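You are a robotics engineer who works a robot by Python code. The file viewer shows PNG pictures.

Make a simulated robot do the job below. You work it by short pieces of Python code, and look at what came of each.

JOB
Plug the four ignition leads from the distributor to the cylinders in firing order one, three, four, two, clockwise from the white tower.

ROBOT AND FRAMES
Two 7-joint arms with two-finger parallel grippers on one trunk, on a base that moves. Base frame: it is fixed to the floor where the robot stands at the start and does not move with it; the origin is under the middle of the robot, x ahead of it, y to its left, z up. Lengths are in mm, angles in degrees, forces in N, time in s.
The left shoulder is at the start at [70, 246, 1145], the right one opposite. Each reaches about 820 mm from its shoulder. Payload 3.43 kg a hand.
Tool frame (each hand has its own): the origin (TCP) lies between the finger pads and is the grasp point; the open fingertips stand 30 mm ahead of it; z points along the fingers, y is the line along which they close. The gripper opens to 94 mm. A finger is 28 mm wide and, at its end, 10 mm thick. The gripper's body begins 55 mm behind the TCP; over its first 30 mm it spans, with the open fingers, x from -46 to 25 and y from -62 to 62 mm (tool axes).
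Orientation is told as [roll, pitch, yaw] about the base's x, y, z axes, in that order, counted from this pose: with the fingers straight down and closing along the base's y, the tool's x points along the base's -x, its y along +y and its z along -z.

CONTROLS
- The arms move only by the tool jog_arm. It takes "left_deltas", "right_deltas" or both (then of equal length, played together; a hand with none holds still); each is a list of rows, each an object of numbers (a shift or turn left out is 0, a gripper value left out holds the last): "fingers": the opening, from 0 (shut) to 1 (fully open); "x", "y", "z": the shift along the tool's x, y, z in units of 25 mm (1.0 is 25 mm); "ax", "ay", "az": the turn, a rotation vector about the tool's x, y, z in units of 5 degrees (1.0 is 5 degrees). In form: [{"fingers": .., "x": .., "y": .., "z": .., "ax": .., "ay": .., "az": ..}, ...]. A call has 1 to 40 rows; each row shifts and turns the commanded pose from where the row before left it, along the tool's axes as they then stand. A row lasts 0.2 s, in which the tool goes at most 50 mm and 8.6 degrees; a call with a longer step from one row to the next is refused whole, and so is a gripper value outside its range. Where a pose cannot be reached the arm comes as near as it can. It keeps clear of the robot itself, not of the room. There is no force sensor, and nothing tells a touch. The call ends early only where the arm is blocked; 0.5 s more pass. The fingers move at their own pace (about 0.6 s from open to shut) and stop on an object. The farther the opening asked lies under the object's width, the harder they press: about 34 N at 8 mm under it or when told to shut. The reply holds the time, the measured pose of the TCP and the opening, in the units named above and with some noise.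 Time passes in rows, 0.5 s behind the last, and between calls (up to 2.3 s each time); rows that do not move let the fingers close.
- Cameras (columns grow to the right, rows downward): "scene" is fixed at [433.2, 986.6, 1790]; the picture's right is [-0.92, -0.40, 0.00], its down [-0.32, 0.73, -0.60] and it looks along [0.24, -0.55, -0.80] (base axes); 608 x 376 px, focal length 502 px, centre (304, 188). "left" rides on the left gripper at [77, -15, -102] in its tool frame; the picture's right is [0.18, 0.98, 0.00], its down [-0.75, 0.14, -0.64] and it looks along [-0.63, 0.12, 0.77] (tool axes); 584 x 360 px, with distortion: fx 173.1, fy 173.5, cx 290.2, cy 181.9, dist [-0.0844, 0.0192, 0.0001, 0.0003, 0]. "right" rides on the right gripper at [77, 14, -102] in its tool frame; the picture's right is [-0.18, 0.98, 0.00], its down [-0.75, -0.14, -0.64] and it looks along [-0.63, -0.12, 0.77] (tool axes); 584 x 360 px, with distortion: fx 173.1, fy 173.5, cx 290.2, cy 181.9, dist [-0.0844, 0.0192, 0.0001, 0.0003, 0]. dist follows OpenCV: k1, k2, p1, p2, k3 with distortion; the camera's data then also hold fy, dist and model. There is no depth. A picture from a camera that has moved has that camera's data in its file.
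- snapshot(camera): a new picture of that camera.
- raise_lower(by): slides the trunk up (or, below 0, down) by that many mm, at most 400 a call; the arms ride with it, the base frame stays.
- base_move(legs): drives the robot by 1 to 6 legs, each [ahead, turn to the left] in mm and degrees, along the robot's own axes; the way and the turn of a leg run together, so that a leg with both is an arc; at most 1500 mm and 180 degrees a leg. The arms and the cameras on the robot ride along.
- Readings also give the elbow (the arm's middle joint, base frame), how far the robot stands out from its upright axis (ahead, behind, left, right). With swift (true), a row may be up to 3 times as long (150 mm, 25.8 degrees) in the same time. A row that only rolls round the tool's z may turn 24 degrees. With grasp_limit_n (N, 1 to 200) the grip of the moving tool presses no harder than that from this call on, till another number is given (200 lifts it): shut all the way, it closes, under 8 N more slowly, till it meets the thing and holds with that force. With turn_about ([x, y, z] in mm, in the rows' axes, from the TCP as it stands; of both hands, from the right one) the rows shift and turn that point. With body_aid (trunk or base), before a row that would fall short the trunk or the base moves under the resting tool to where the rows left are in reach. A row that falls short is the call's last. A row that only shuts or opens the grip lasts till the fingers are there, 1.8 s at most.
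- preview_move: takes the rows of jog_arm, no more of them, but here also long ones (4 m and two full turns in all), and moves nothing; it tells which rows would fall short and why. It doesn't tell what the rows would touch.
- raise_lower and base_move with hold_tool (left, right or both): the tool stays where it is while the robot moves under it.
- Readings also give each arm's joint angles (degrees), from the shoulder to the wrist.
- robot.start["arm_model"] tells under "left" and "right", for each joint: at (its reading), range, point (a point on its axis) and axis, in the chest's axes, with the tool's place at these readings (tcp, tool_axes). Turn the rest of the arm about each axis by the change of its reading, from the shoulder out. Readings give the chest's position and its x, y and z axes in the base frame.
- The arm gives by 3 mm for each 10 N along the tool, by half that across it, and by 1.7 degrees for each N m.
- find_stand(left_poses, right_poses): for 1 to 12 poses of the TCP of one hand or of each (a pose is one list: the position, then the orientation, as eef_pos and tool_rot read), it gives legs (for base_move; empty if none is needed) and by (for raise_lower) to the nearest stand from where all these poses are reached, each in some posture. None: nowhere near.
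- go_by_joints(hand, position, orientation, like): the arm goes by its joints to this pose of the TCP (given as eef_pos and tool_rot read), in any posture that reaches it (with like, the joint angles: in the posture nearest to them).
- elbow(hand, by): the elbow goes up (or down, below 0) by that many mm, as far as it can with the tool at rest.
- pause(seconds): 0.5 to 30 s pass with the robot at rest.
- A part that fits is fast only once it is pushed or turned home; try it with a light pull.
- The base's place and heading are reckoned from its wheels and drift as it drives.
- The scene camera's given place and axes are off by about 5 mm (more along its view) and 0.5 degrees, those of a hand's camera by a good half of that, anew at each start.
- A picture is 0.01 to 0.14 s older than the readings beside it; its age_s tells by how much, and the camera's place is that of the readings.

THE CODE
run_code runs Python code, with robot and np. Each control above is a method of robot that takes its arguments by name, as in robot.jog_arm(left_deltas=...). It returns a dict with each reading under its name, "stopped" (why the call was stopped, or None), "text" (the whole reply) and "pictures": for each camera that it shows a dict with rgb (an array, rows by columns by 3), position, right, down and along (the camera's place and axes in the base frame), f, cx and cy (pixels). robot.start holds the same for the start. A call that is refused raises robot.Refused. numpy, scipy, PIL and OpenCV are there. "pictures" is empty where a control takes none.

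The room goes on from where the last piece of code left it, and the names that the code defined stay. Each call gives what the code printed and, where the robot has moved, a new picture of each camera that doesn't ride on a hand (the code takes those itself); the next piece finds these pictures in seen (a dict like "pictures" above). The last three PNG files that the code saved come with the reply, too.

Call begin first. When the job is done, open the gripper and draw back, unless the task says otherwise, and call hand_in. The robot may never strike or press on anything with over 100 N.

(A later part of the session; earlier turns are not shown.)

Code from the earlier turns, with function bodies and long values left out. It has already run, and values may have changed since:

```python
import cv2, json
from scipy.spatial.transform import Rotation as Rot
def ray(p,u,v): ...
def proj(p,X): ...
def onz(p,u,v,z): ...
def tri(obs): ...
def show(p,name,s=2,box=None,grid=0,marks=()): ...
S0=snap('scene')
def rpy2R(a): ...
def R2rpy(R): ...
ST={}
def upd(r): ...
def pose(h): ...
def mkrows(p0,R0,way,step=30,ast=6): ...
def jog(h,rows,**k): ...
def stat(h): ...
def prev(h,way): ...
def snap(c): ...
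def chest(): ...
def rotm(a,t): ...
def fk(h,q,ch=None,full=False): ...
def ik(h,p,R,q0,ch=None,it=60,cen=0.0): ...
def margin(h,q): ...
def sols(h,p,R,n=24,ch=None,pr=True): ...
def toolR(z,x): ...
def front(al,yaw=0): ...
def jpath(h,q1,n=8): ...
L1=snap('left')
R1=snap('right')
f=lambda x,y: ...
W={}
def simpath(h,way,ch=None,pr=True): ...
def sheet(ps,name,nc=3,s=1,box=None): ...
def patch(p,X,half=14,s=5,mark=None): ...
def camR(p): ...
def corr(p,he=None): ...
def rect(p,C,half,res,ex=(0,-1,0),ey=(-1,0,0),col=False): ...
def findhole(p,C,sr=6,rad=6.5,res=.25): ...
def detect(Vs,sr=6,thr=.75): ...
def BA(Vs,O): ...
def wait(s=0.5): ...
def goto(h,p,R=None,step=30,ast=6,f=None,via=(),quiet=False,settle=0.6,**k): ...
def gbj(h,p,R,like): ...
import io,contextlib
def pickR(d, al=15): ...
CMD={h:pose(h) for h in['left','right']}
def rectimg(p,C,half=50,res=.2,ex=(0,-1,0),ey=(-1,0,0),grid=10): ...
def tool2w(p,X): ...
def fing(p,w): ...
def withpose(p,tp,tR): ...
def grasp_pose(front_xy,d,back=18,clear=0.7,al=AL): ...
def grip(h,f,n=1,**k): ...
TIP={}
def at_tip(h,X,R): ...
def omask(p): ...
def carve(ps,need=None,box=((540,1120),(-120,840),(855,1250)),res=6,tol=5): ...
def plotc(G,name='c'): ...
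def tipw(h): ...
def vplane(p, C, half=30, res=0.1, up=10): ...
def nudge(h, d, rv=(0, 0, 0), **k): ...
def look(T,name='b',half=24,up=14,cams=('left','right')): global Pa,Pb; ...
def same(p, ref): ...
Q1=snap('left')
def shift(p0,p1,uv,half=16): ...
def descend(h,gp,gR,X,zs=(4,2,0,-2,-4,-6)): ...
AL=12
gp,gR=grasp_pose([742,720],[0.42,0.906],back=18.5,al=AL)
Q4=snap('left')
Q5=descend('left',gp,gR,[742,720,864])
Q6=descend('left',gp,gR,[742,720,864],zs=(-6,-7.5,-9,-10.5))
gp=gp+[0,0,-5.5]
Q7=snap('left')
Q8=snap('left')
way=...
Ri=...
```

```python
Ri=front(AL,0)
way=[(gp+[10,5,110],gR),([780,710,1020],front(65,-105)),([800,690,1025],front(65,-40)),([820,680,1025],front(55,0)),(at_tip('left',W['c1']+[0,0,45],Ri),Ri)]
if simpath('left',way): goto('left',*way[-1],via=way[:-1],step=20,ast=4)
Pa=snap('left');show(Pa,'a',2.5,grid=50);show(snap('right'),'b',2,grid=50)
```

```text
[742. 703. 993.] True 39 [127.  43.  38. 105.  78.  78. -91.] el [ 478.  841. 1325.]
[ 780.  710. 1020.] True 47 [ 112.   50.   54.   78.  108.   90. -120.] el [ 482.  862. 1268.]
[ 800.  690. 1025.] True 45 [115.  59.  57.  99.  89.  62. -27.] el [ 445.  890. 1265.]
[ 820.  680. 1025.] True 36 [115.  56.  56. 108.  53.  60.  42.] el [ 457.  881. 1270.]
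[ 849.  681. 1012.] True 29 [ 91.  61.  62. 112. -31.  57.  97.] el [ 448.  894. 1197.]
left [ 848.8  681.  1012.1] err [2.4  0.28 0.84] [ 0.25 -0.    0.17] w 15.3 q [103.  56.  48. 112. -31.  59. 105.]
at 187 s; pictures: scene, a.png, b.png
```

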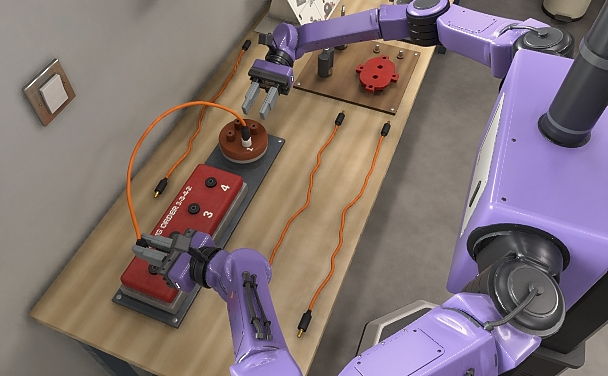

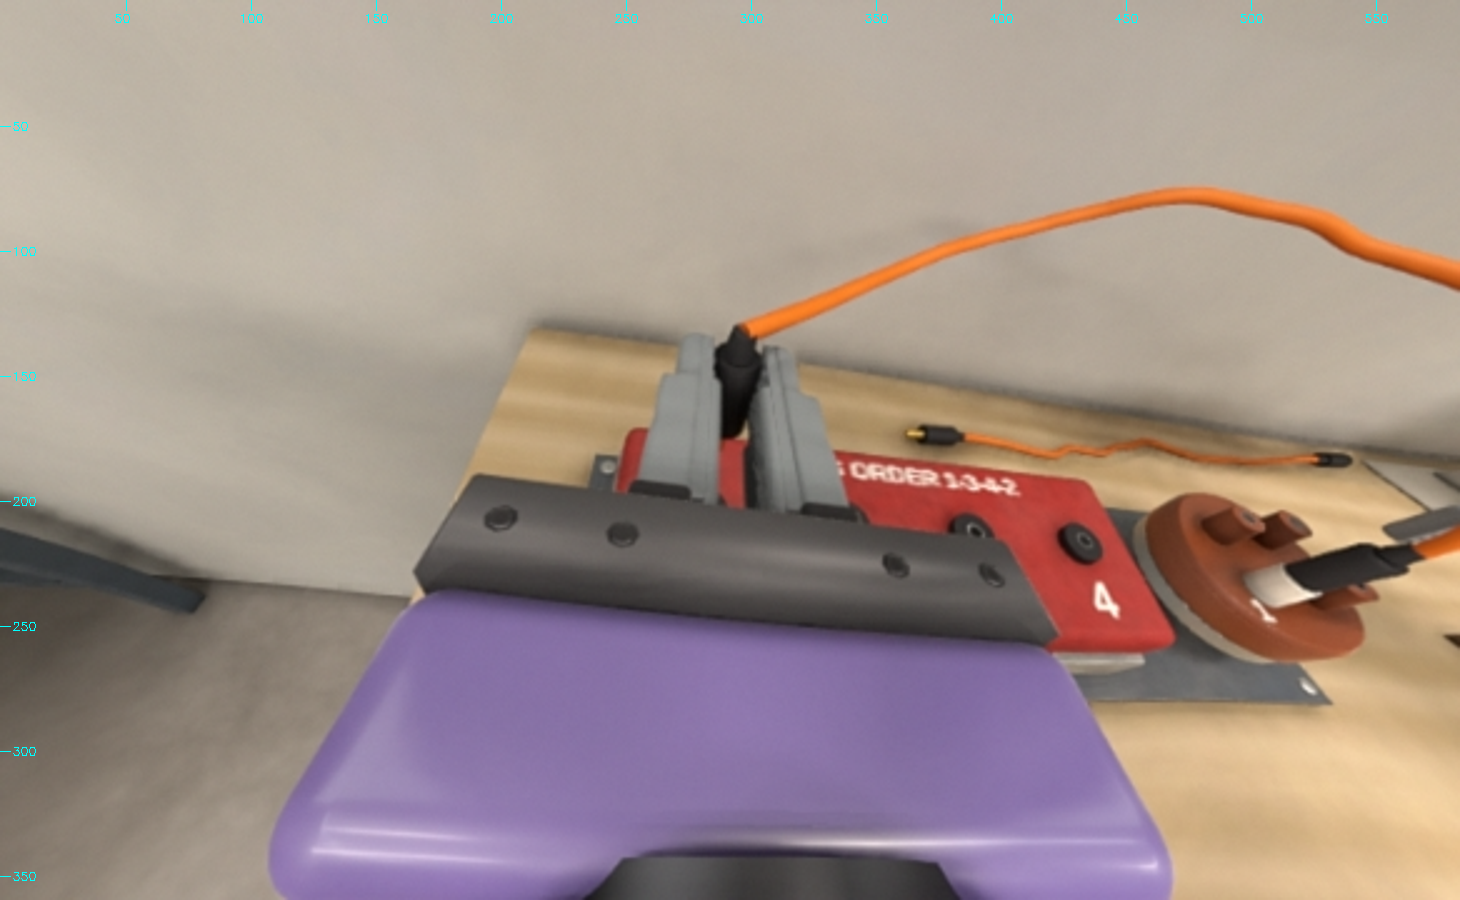

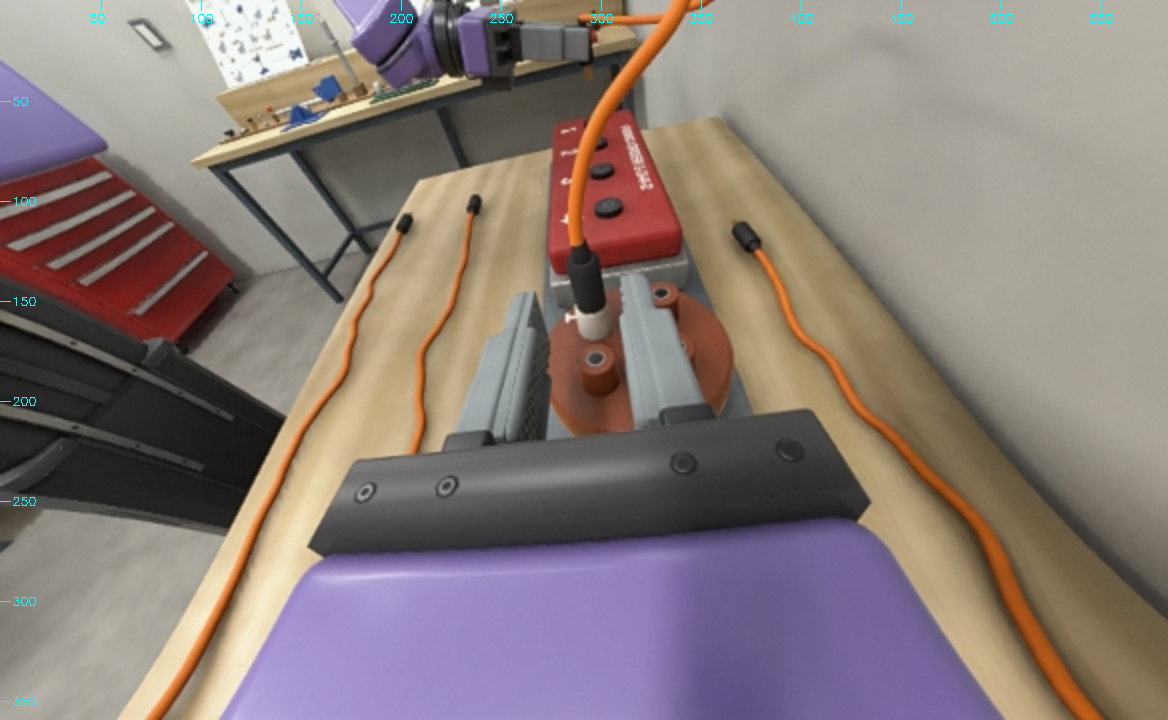

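```python
goto('left',at_tip('left',W['c1']+[-2,0,12],Ri),Ri,step=10)
for yw,P_ in [(55,[784,554,955]),(70,[815,545,960]),(80,[840,540,965])]:
    print(yw);sols('right',P_,front(25,yw),12)
way=[([800,220,1020],front(30,92)),([740,330,1020],front(35,92)),([790,500,1000],front(30,80)),([825,545,962],front(25,75))]
simpath('right',way);prev('right',way)
```

```text
left [846.8 681.  979.1] err [1.   0.88 0.24] [ 0.25 -0.1   0.07] w 15.3 q [ 98.  54.  48. 109. -37.  61. 108.]
55
   [60. 20. 95. 93. 12. 34. 38.] m 43 elbow [ 578.   97. 1070.]
   [78. 19. 75. 93.  2. 29. 71.] m 42 elbow [ 607.  105. 1143.]
   [104.   4.  45.  93. -25.  32. 130.] m 27 elbow [ 614.  172. 1258.]
   [  63.   20.   93.   93. -152.  -33. -122.] m 12 elbow [ 583.   96. 1079.]
70
   [ 69.  20.  90.  81.  82.  18. -21.] m 43 elbow [ 595.   96. 1106.]
   [88. 17. 65. 81. 17. -2. 76.] m 40 elbow [ 615.  114. 1183.]
   [  89.   16.   63.   81. -131.    3. -137.] m 33 elbow [ 616.  118. 1190.]
   [ 111.   -6.   28.   81.  -83.   34. -166.] m 6 elbow [ 602.  212. 1285.]
80
   [ 65.  16. 101.  67. 107.  37. -66.] m 39 elbow [ 592.  119. 1091.]
   [ 89.  12.  61.  67.  16. -25.  87.] m 35 elbow [ 618.  136. 1190.]
   [ 98.   6.  46.  67.  50. -30.  69.] m 29 elbow [ 618.  162. 1225.]
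   [  99.    5.   44.   67. -140.   31. -129.] m 24 elbow [ 618.  167. 1230.]
   [ 107.   -7.   24.   67. -114.   44. -144.] m 16 elbow [ 606.  217. 1264.]
[ 800.  220. 1020.] True 28 [  80.   62.   88.   86.  127.   73. -106.] el [ 504.  -76. 1179.]
[ 740.  330. 1020.] True 38 [ 82.  58.  86. 106. 118.  53. -78.] el [ 517.  -66. 1182.]
[ 790.  500. 1000.] True 41 [ 81.  30.  84.  90. 108.  28. -46.] el [ 597.   53. 1160.]
[825. 545. 962.] True 42 [ 71.  19.  89.  75. 109.  22. -51.] el [ 599.  105. 1114.]
every row is in reach
at 188 s; pictures: scene
```

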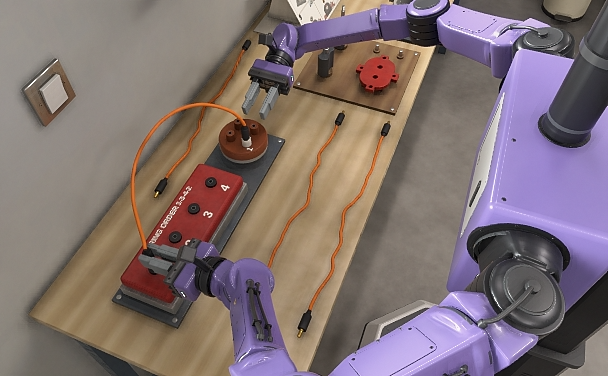

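```python
goto('right',*way[-1],via=way[:-1],step=25,ast=4)
look(W['c1'],half=25,up=15,cams=('right','left'));show(Pa,'a',2.5,grid=50)
```

```text
right [825. 545. 962.] err [0.  1.  0.1] [0.24 0.11 0.26] w 33.7 q [ 77.  19.  82.  76. 122.  18. -55.]
right in picture = [ 0.97 -0.25  0.  ] cam [ 824.03  488.04 1074.16]
right in picture = [-0.13 -0.99  0.  ] cam [ 760.99  695.83 1075.34]
at 194 s; pictures: scene, b.png, a.png
```

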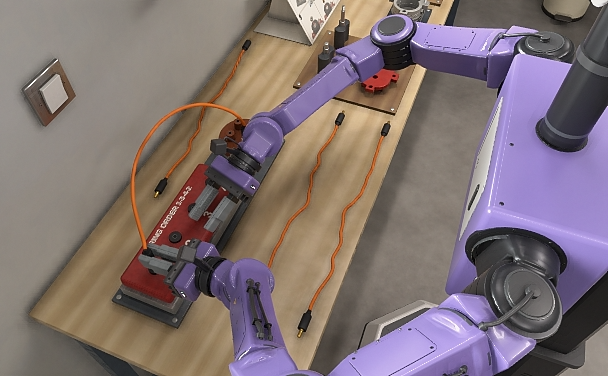

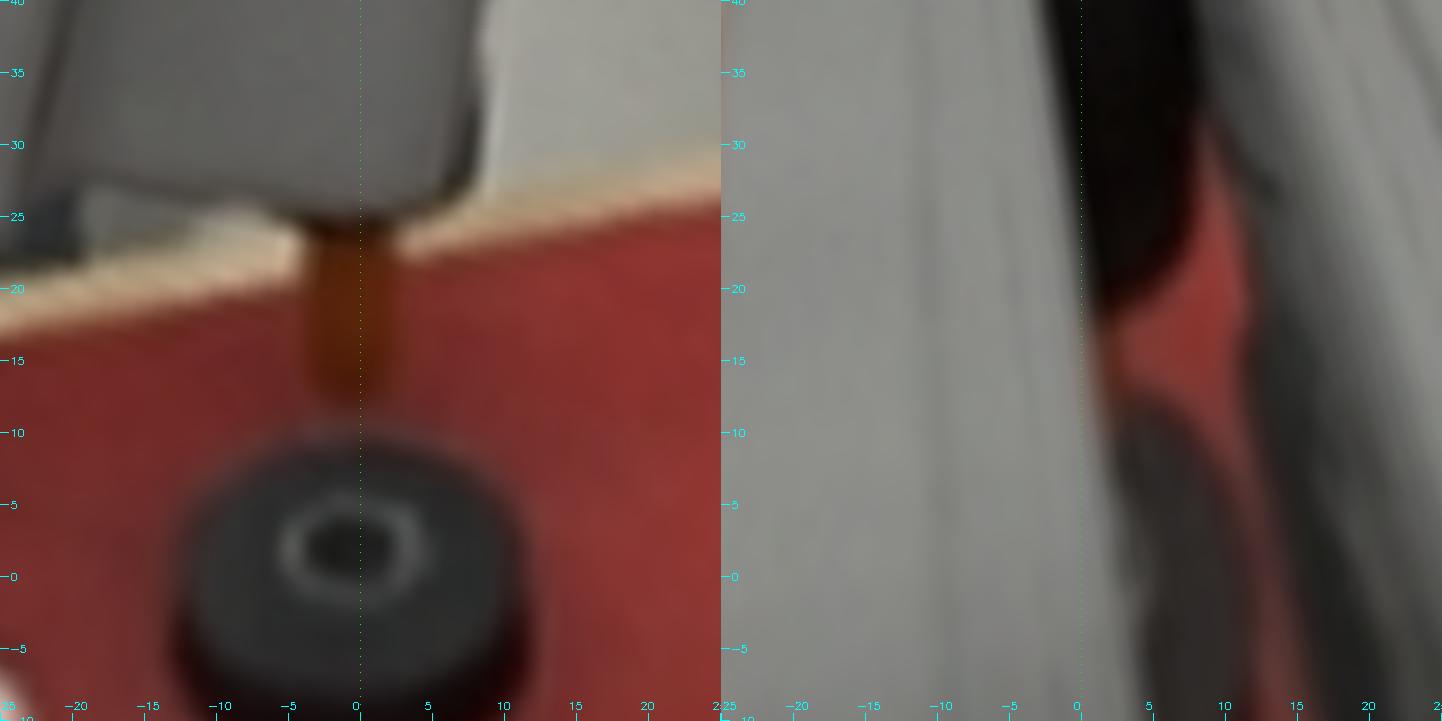

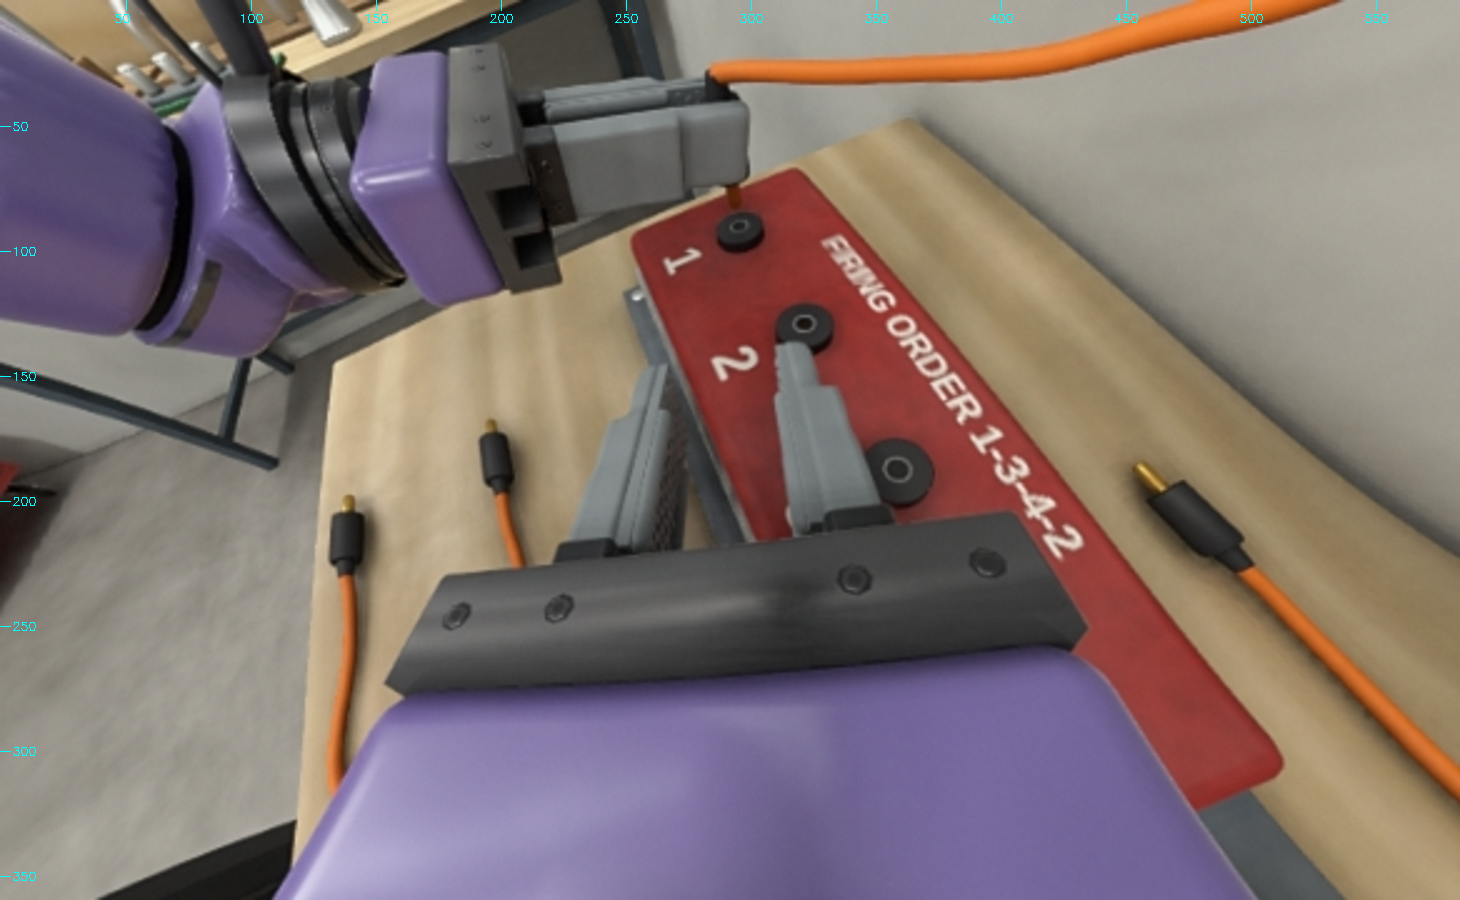

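```python
Pobs=Pa
ims=[]
for dz in (-7,-8):
    nudge('left',[0,0,dz],step=2)
    ims.append(vplane(same(snap('right'),Pobs),W['c1'],25,.1,15));ims.append(vplane(snap('left'),W['c1'],25,.1,15))
sheet(ims,'b',2)
```

```text
left [846.8 681.  972.1] err [ 1.5  -0.02 -0.36] [ 0.25 -0.1   0.07] w 15.3 q [101.  53.  45. 109. -36.  62. 110.]
right in picture = [ 0.97 -0.25  0.  ] cam [ 824.03  488.04 1074.16]
right in picture = [-0.13 -0.99  0.  ] cam [ 759.89  695.74 1067.64]
left [846.8 681.  964.1] err [ 0.8  -0.72 -0.16] [ 0.33 -0.   -0.03] w 15.3 q [ 99.  52.  45. 108. -38.  63. 110.]
right in picture = [ 0.97 -0.25  0.  ] cam [ 824.03  488.04 1074.16]
right in picture = [-0.13 -0.99  0.  ] cam [ 761.4   695.42 1059.13]
at 197 s; pictures: scene, b.png
```

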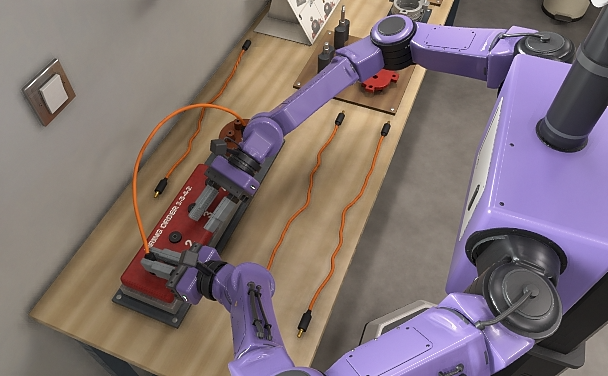

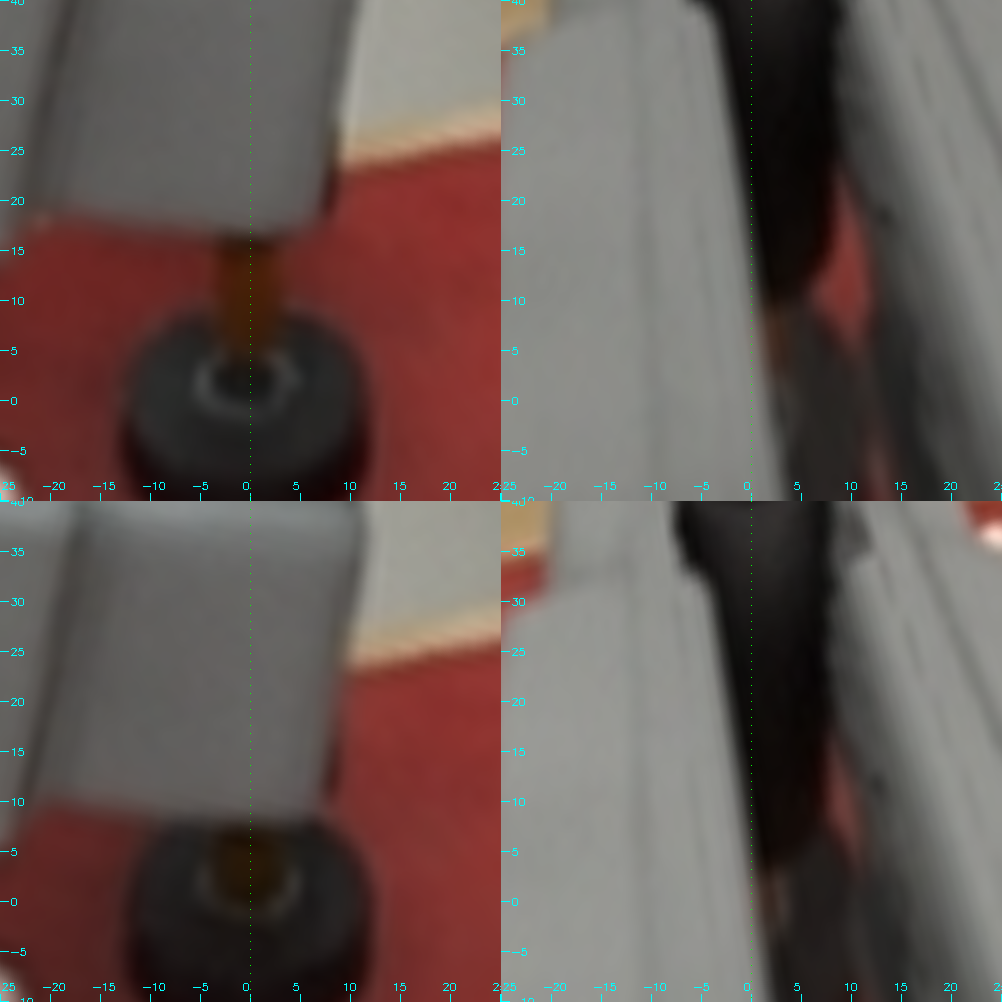

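```python
def push(h,obs,T,steps,ref):
    ims=[]
    for dz in steps:
        nudge(h,[0,0,dz],step=2,quiet=True);p=pose(h)[0]
        print('cmd z %.1f  z %.1f'%(CMD[h][0][2],p[2]),'err',p-CMD[h][0],np.degrees(Rot.from_matrix(pose(h)[1]@CMD[h][1].T).as_rotvec()),'w',ST[h+'_grip_width'])
        with contextlib.redirect_stdout(io.StringIO()): ims.append(vplane(same(snap(obs),ref),T,25,.125,15))
    sheet(ims,'b',min(4,len(ims)))
push('left','right',W['c1'],(-4,-3,-3,-2,-2,-2,-1.5),Pobs)
```

```text
cmd z 960.1  z 960.8 err [1.3  0.88 0.74] [ 0.29 -0.1   0.07] w 15.3
cmd z 957.1  z 958.6 err [0.   0.68 1.54] [ 0.32 -0.3   0.07] w 15.3
cmd z 954.1  z 957.6 err [1.1  1.88 3.54] [ 0.32 -0.4   0.07] w 15.3
cmd z 952.1  z 956.5 err [ 0.7  -0.32  4.44] [ 0.4  -0.61  0.16] w 15.3
cmd z 950.1  z 955.8 err [0.   1.18 5.74] [ 0.37 -0.71  0.06] w 15.3
cmd z 948.1  z 952.0 err [1.6  0.18 3.94] [ 0.3  -0.6   0.27] w 15.3
cmd z 946.6  z 951.0 err [ 0.   -0.12  4.44] [ 0.24 -0.6   0.08] w 15.3
at 206 s; pictures: scene, b.png
```

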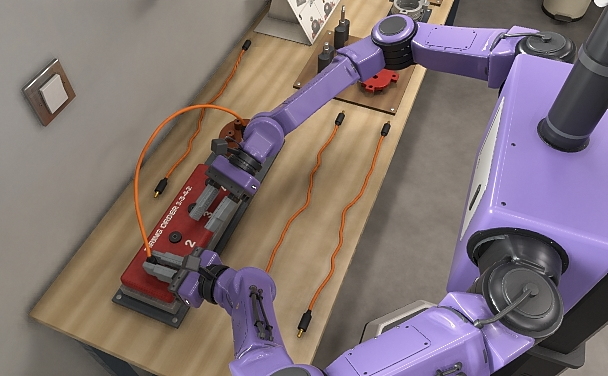

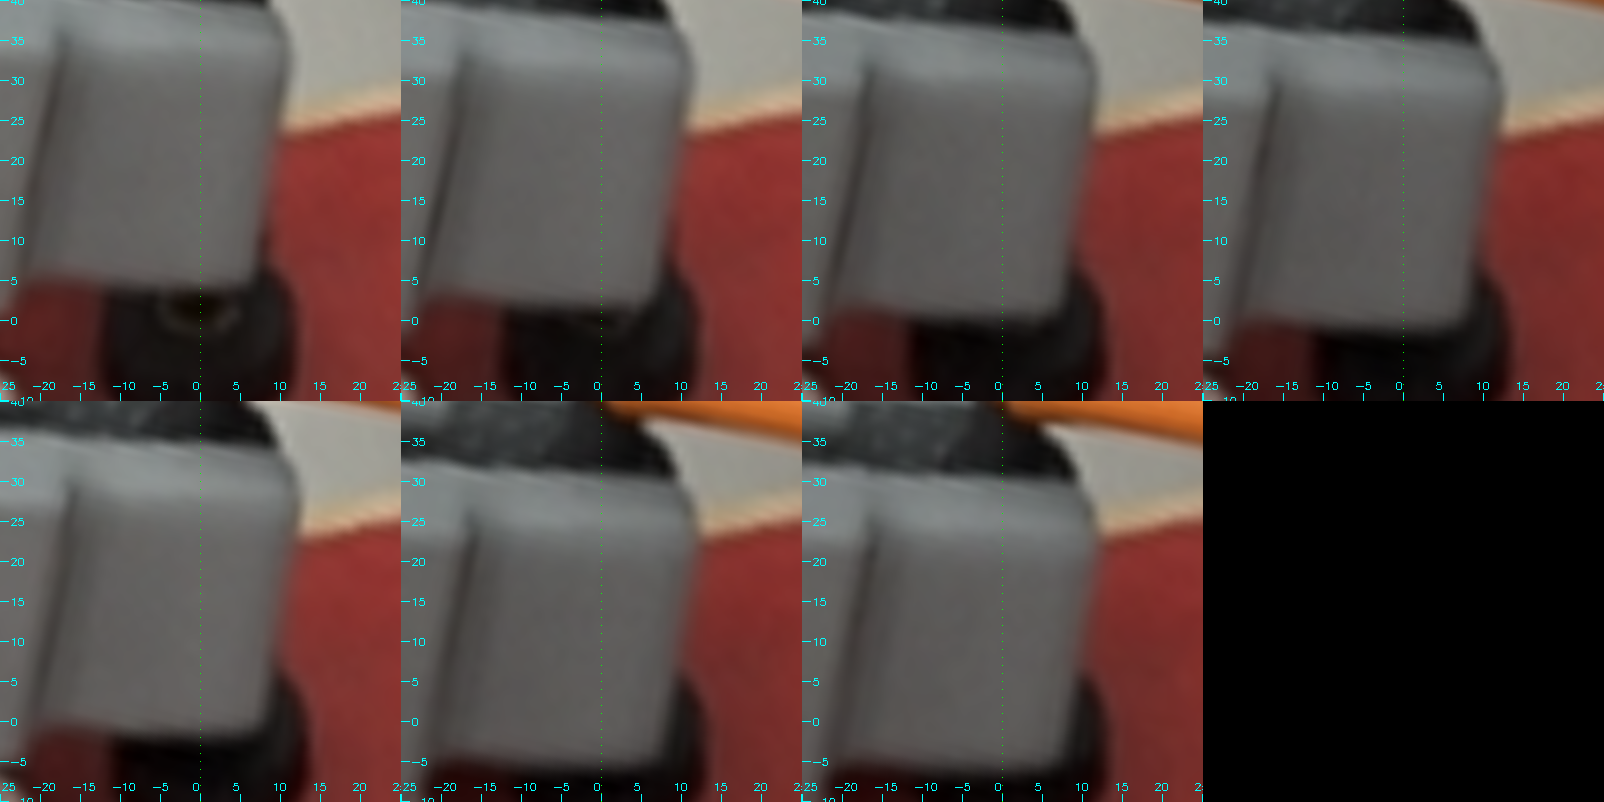

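```python
push('left','right',W['c1'],(-1.5,6,3,-7,4),Pobs)
grip('left',0.36)
p,R=CMD['left'];goto('left',p-50*R[:,2]+[0,0,8],R,step=10)
look(W['c1'],'c',half=30,up=20,cams=('right','left'))
```

```text
cmd z 945.1  z 951.0 err [-0.1  -0.12  5.94] [ 0.23 -0.9   0.18] w 15.3
cmd z 951.1  z 951.3 err [ 0.3  -0.02  0.24] [ 0.18 -0.2  -0.02] w 15.3
cmd z 954.1  z 951.5 err [ 0.5   0.08 -2.56] [ 0.15  0.3  -0.02] w 15.3
cmd z 947.1  z 951.2 err [ 0.1  -0.02  4.14] [ 0.18 -0.4  -0.02] w 15.3
cmd z 951.1  z 951.4 err [0.5  0.08 0.34] [ 0.15  0.2  -0.12] w 15.3
left width 33.4
left [797.9 681.  969.5] err [ 0.81 -0.32  0.34] [ 0.15 -0.   -0.02] w 33.4 q [102.  59.  42. 119. -42.  68. 107.]
right in picture = [ 0.97 -0.25  0.  ] cam [ 823.03  488.14 1075.05]
right in picture = [-0.09 -1.    0.  ] cam [ 712.19  696.23 1065.55]
at 216 s; pictures: scene, b.png, c.png
```

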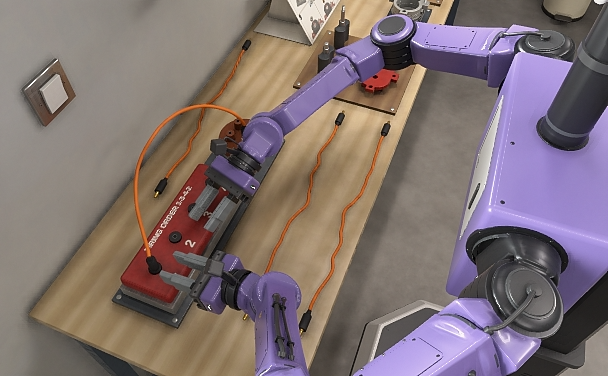

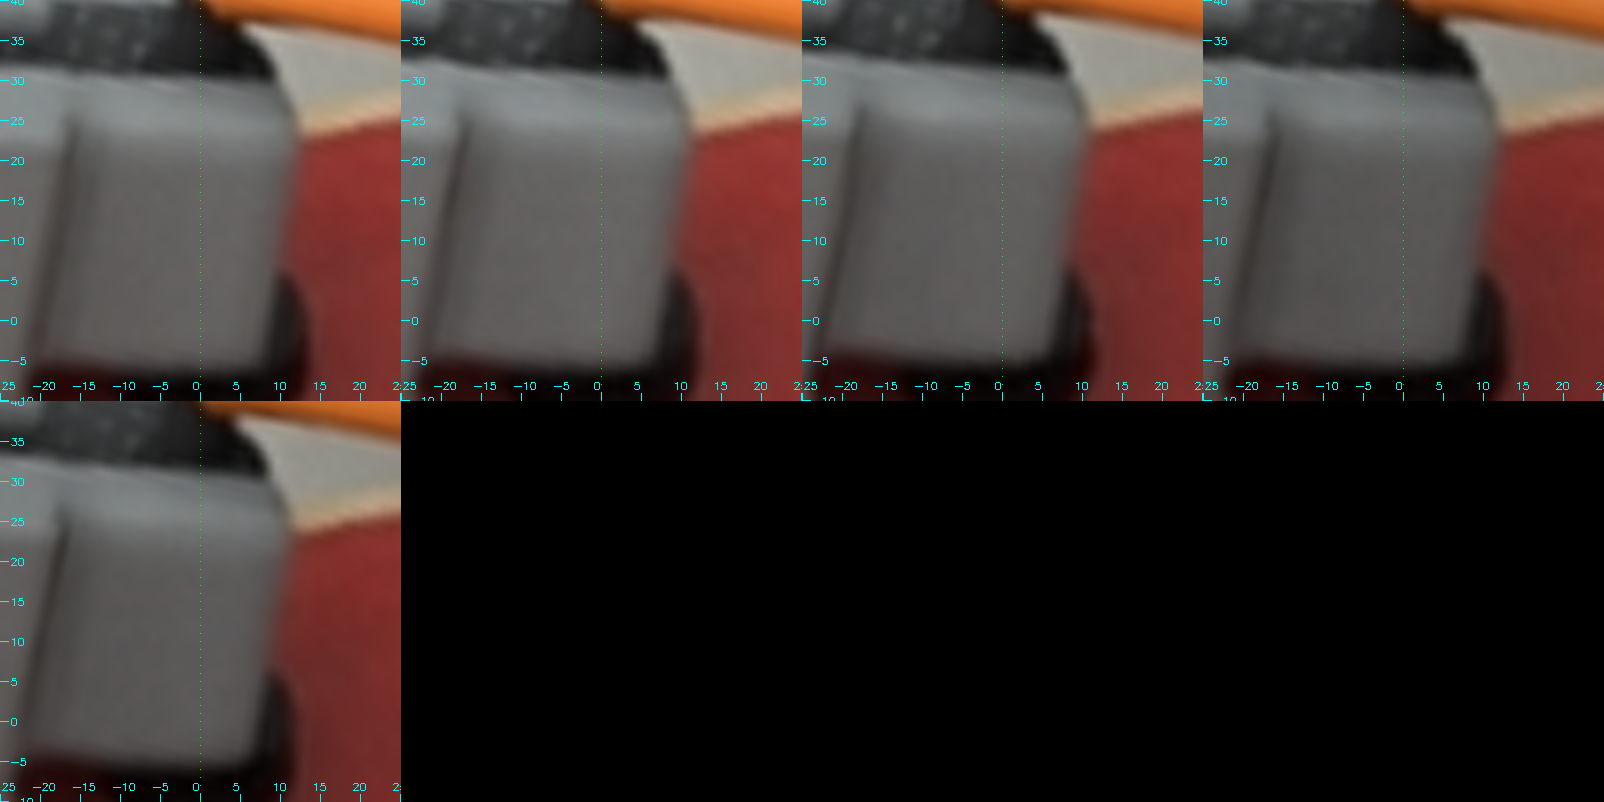

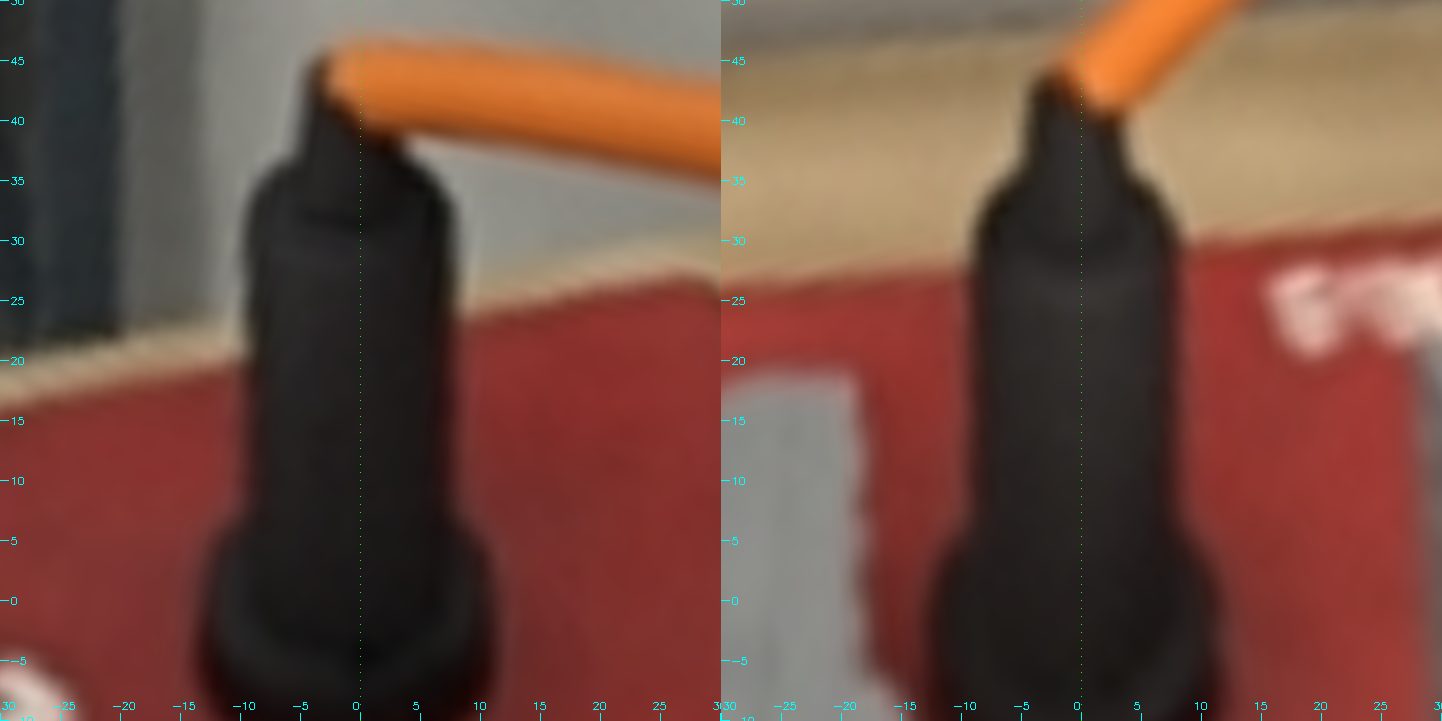

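```python
goto('left',[740,720,1080],front(50,0),via=[([780,690,1010],front(25,0))],step=25,ast=5)
way=[([770,480,1040],front(35,80)),([740,300,1080],front(60,90)),([800,150,1080],front(75,90))]
if simpath('right',way): goto('right',*way[-1],via=way[:-1],step=25,ast=5)
print('wall/floor',onz(corr(L1),*f(300,297),0),onz(corr(L1),*f(455,311),0),onz(corr(Q1),*f(280,180),0),onz(corr(Q1),*f(488,191),0))
pc=corr(R1)
print('edge',[onz(pc,*f(*u),854) for u in [(246,259),(600,140),(900,66),(1100,20)]])
print('cable',[onz(pc,*f(*u),858) for u in [(565,229),(660,210),(740,176),(830,129),(900,126),(1000,101),(1125,53)]])
show(snap('right'),'a',2.5,grid=50)
```

```text
left [ 740.  720. 1080.] err [ 1.6  1.4 -1.2] [ 0.23 -0.3  -0.21] w 33.4 q [150.  72.  30. 128.  52.  62.  40.]
[ 770.  480. 1040.] True 45 [ 98.  33.  72.  99. 115.  27. -38.] el [ 592.   38. 1229.]
[ 740.  300. 1080.] True 37 [115.  53.  68. 107. 104.  71. -62.] el [ 522.  -49. 1273.]
[ 800.  150. 1080.] True 40 [119.  56.  62.  91.  90.  94. -86.] el [ 506.  -62. 1276.]
right [ 800.  150. 1080.] err [0.6 3.8 0.2] [0.2  0.1  0.03] w 33.7 q [128.  52.  49.  91. 100.  87. -86.]
wall/floor [1051.75 1730.66    0.  ] [1076.02 1301.65    0.  ] [1037.82 1724.72    0.  ] [1083.89 1247.52    0.  ]
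edge [array([1079.46,  832.75,  854.  ]), array([1099.8 ,  409.07,  854.  ]), array([1107.97,  131.9 ,  854.  ]), array([1112.52,  -36.39,  854.  ])]
cable [array([1018.06,  450.97,  858.  ]), array([1015.46,  359.89,  858.  ]), array([1031.32,  285.18,  858.  ]), array([1058.37,  202.02,  858.  ]), array([1049.41,  143.24,  858.  ]), array([1056.23,   57.25,  858.  ]), array([1076.7 ,  -47.49,  858.  ])]
at 224 s; pictures: scene, a.png
```

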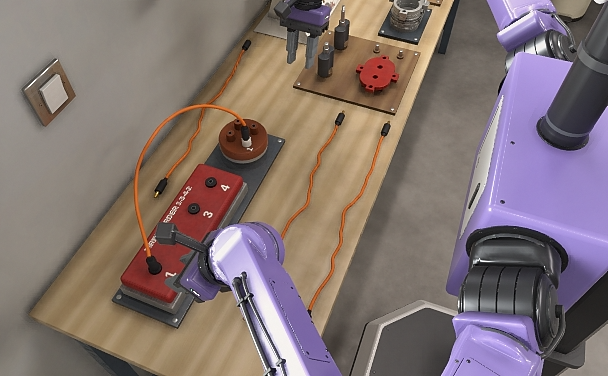

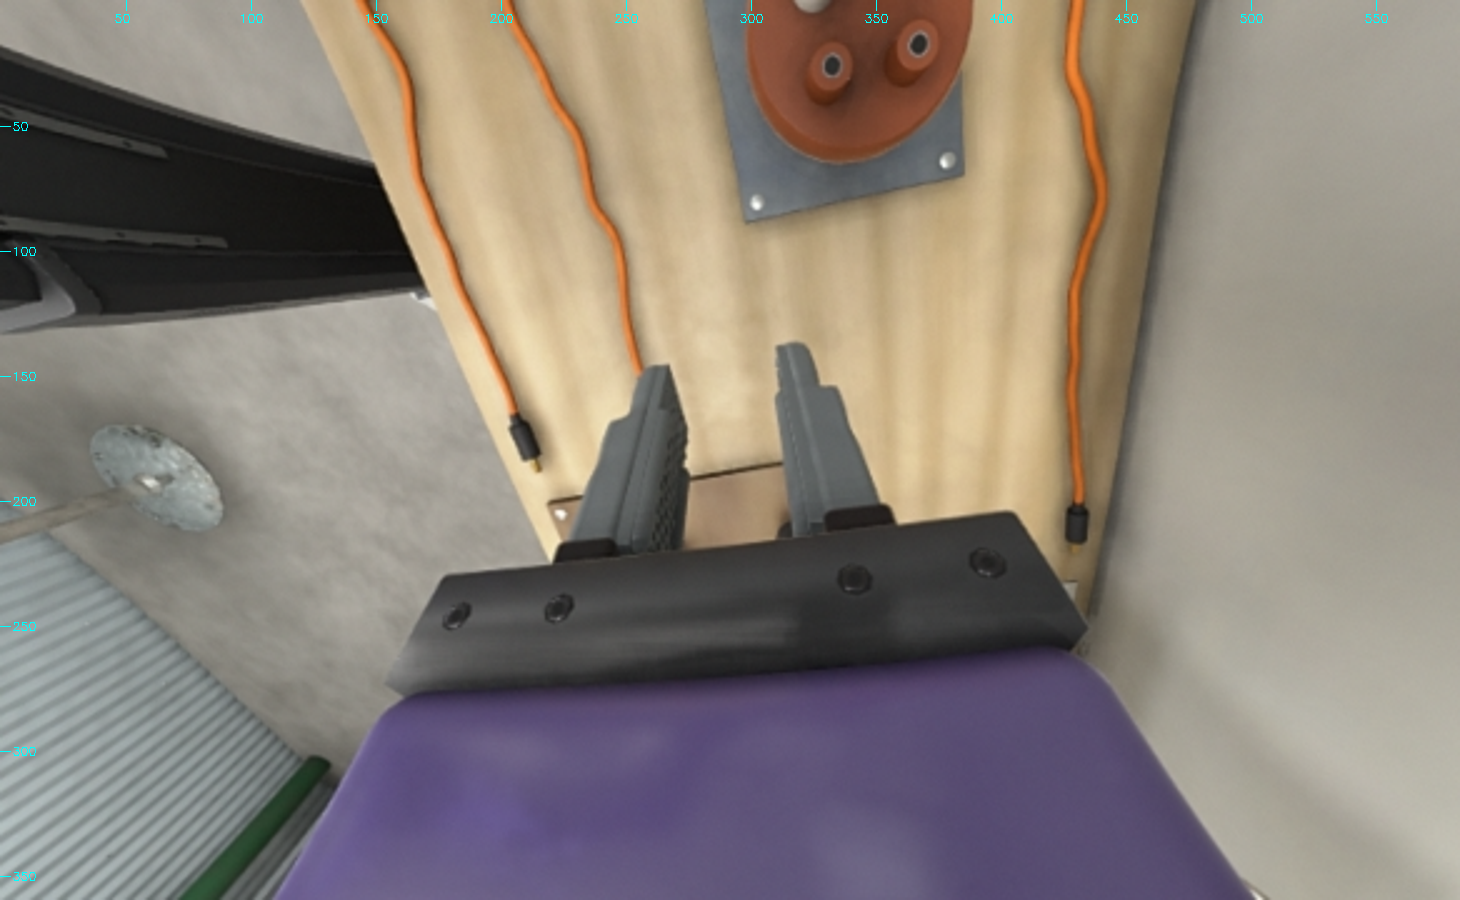

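```python
for z in (1250,1300,1350): print(onz(S0,490,115,z),onz(S0,512,54,z))
for z in (900,950,1000,1050): print(onz(S0,447,279,z))
def rollR(yaw,roll): return Rot.from_euler('z',yaw-90,degrees=True).as_matrix()@Rot.from_euler('y',-roll,degrees=True).as_matrix()@front(90,90)
Rc=rollR(92,20);print(Rc)
for dx,dz in [(100,0),(100,-60),(120,-60)]:
    t,R=chest();print(dx,dz);sols('right',np.array([1055,190,852])-30*Rc[:,2],Rc,10,(t+[dx,dx*.058,dz],R))
```

```text
[ 395.75  371.4  1250.  ] [ 390.48  210.18 1250.  ]
[ 399.21  428.36 1300.  ] [ 394.44  282.07 1300.  ]
[ 402.68  485.33 1350.  ] [ 398.39  353.96 1350.  ]
[358.92 461.07 900.  ]
[363.1  490.59 950.  ]
[ 367.27  520.12 1000.  ]
[ 371.44  549.64 1050.  ]
[[-0.03  0.94  0.34]
 [ 1.    0.03  0.01]
 [ 0.    0.34 -0.94]]
100 0
   [ 81.  32.  80.  60.  61.  66. -74.] m 55 elbow [ 691.   46. 1154.]
   [106.  13.  20.  60. -29. -37. 121.] m 36 elbow [ 711.  124. 1250.]
   [107.  -6. -12.  59.  31. -34.  87.] m 17 elbow [ 709.  204. 1256.]
   [ 104.  -15.  -26.   60. -143.   39. -123.] m 8 elbow [ 704.  238. 1243.]
100 -60
   [ 85.  35.  85.  65.  57.  75. -76.] m 58 elbow [ 687.   33. 1114.]
   [103.  28.  49.  65.  90.  57. -71.] m 51 elbow [ 696.   58. 1183.]
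   [114.  15.  22.  65. -31. -42. 124.] m 38 elbow [ 700.  111. 1228.]
   [116.  -5.  -9.  65.  27. -38.  91.] m 18 elbow [ 697.  199. 1240.]
   [ 112.  -17.  -27.   65. -144.   44. -125.] m 6 elbow [ 693.  246. 1222.]
120 -60
   [ 85.  39.  85.  72.  55.  76. -73.] m 62 elbow [ 697.   15. 1115.]
   [107.  31.  46.  72.  89.  54. -66.] m 54 elbow [ 708.   47. 1198.]
   [118.  16.  19.  72. -33. -38. 126.] m 39 elbow [ 713.  108. 1246.]
   [120.  -6.  -8.  72.  27. -34.  88.] m 17 elbow [ 710.  202. 1258.]
   [ 117.  -16.  -22.   72. -145.   39. -126.] m 7 elbow [ 705.  247. 1243.]
at 224 s; pictures: none, as the robot has not moved
```

```python
def drive(legs):
    r=upd(robot.base_move(legs=legs));wait(.6);print(ST['robot x, y, heading'],ST['chest position'])
    for h in('left','right'): CMD[h]=pose(h)
drive([[85,0]])
way=[([980,150,1020],Rc),([1030,180,930],Rc)]
if simpath('right',way): goto('right',*way[-1],via=way[:-1],step=20,ast=4)
D1=snap('right');show(D1,'a',2.5,grid=50)
sheet([rectimg(D1,[1050,190,857],70,.2)],'b',1)
```

```text
STOPPED: stopped in leg 1: the robot was blocked (the scanner: something stands in an arm's way); the commanded pose is now the measured one
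[304.4, 404.1, 3.4] [303.3, 401.1, 1200.5]
[ 980.  150. 1020.] True 47 [114.  40.  51.  77.  85.  66. -75.] el [ 622.    7. 1282.]
[1030.  180.  930.] True 49 [ 96.  26.  56.  53.  88.  60. -79.] el [ 665.   71. 1214.]
right [1030.  180.  930.] err [ 2.2 -0.4  1. ] [0.1 0.  0. ] w 33.7 q [ 98.  25.  53.  52.  92.  59. -79.]
at 234 s; pictures: scene, a.png, b.png
```

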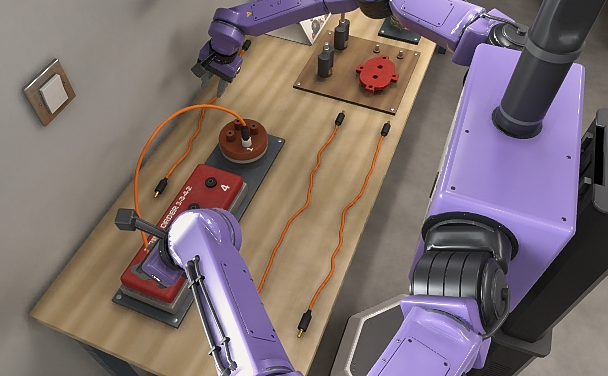

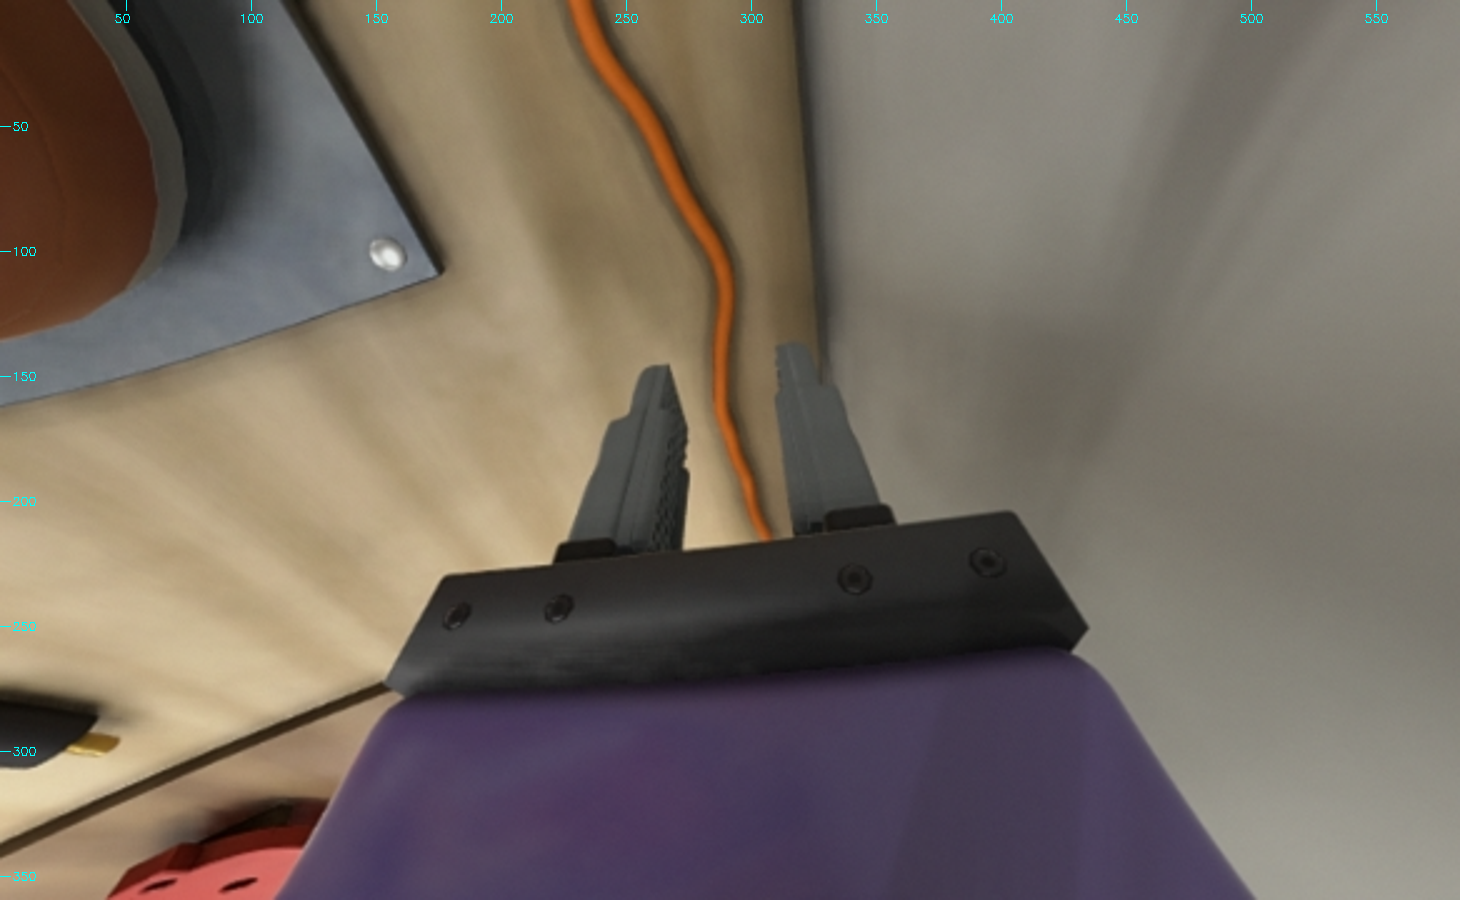

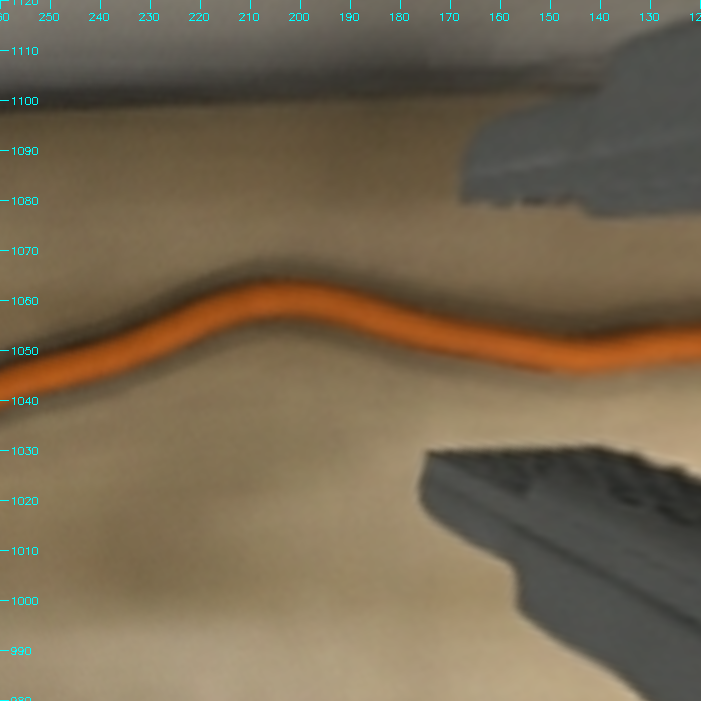

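```python
def descend(h,gp,gR,X,zs=(4,2,0,-1.5,-3),half=9):
    last=None
    for dz in zs:
        goto(h,gp+[0,0,dz],gR,step=6,quiet=True);p=snap(h);uv=proj(corr(p),X);fr=1
        if last is not None:
            ex=uv-proj(corr(p),np.array(X)-[0,0,ldz-dz]);s=shift(last,p,uv,half);fr=s@ex/(ex@ex)
        print(dz,'err',pose(h)[0]-CMD[h][0],'moved fraction %.2f'%fr);last=p;ldz=dz
        if fr<0.4: break
    return p
Rc=rollR(90,8);cp=np.array([1050,150,853])-30*Rc[:,2]
goto('right',cp+[-3,0,25],Rc,f=0.23,step=12)
D2=snap('right');sc=onz(corr(D1),*f(386,253),858);print(sc,proj(corr(D2),sc))
show(D2,'a',2.5,grid=50)
```

```text
right [1042.8  150.   907.7] err [-2.62  5.5   3.69] [ 0.01 -2.8   0.5 ] w 21.4 q [  86.   12.   56.   19.  100.   77. -105.]
[950.68 241.31 858.  ] [132.16  67.79]
at 236 s; pictures: scene, a.png
```

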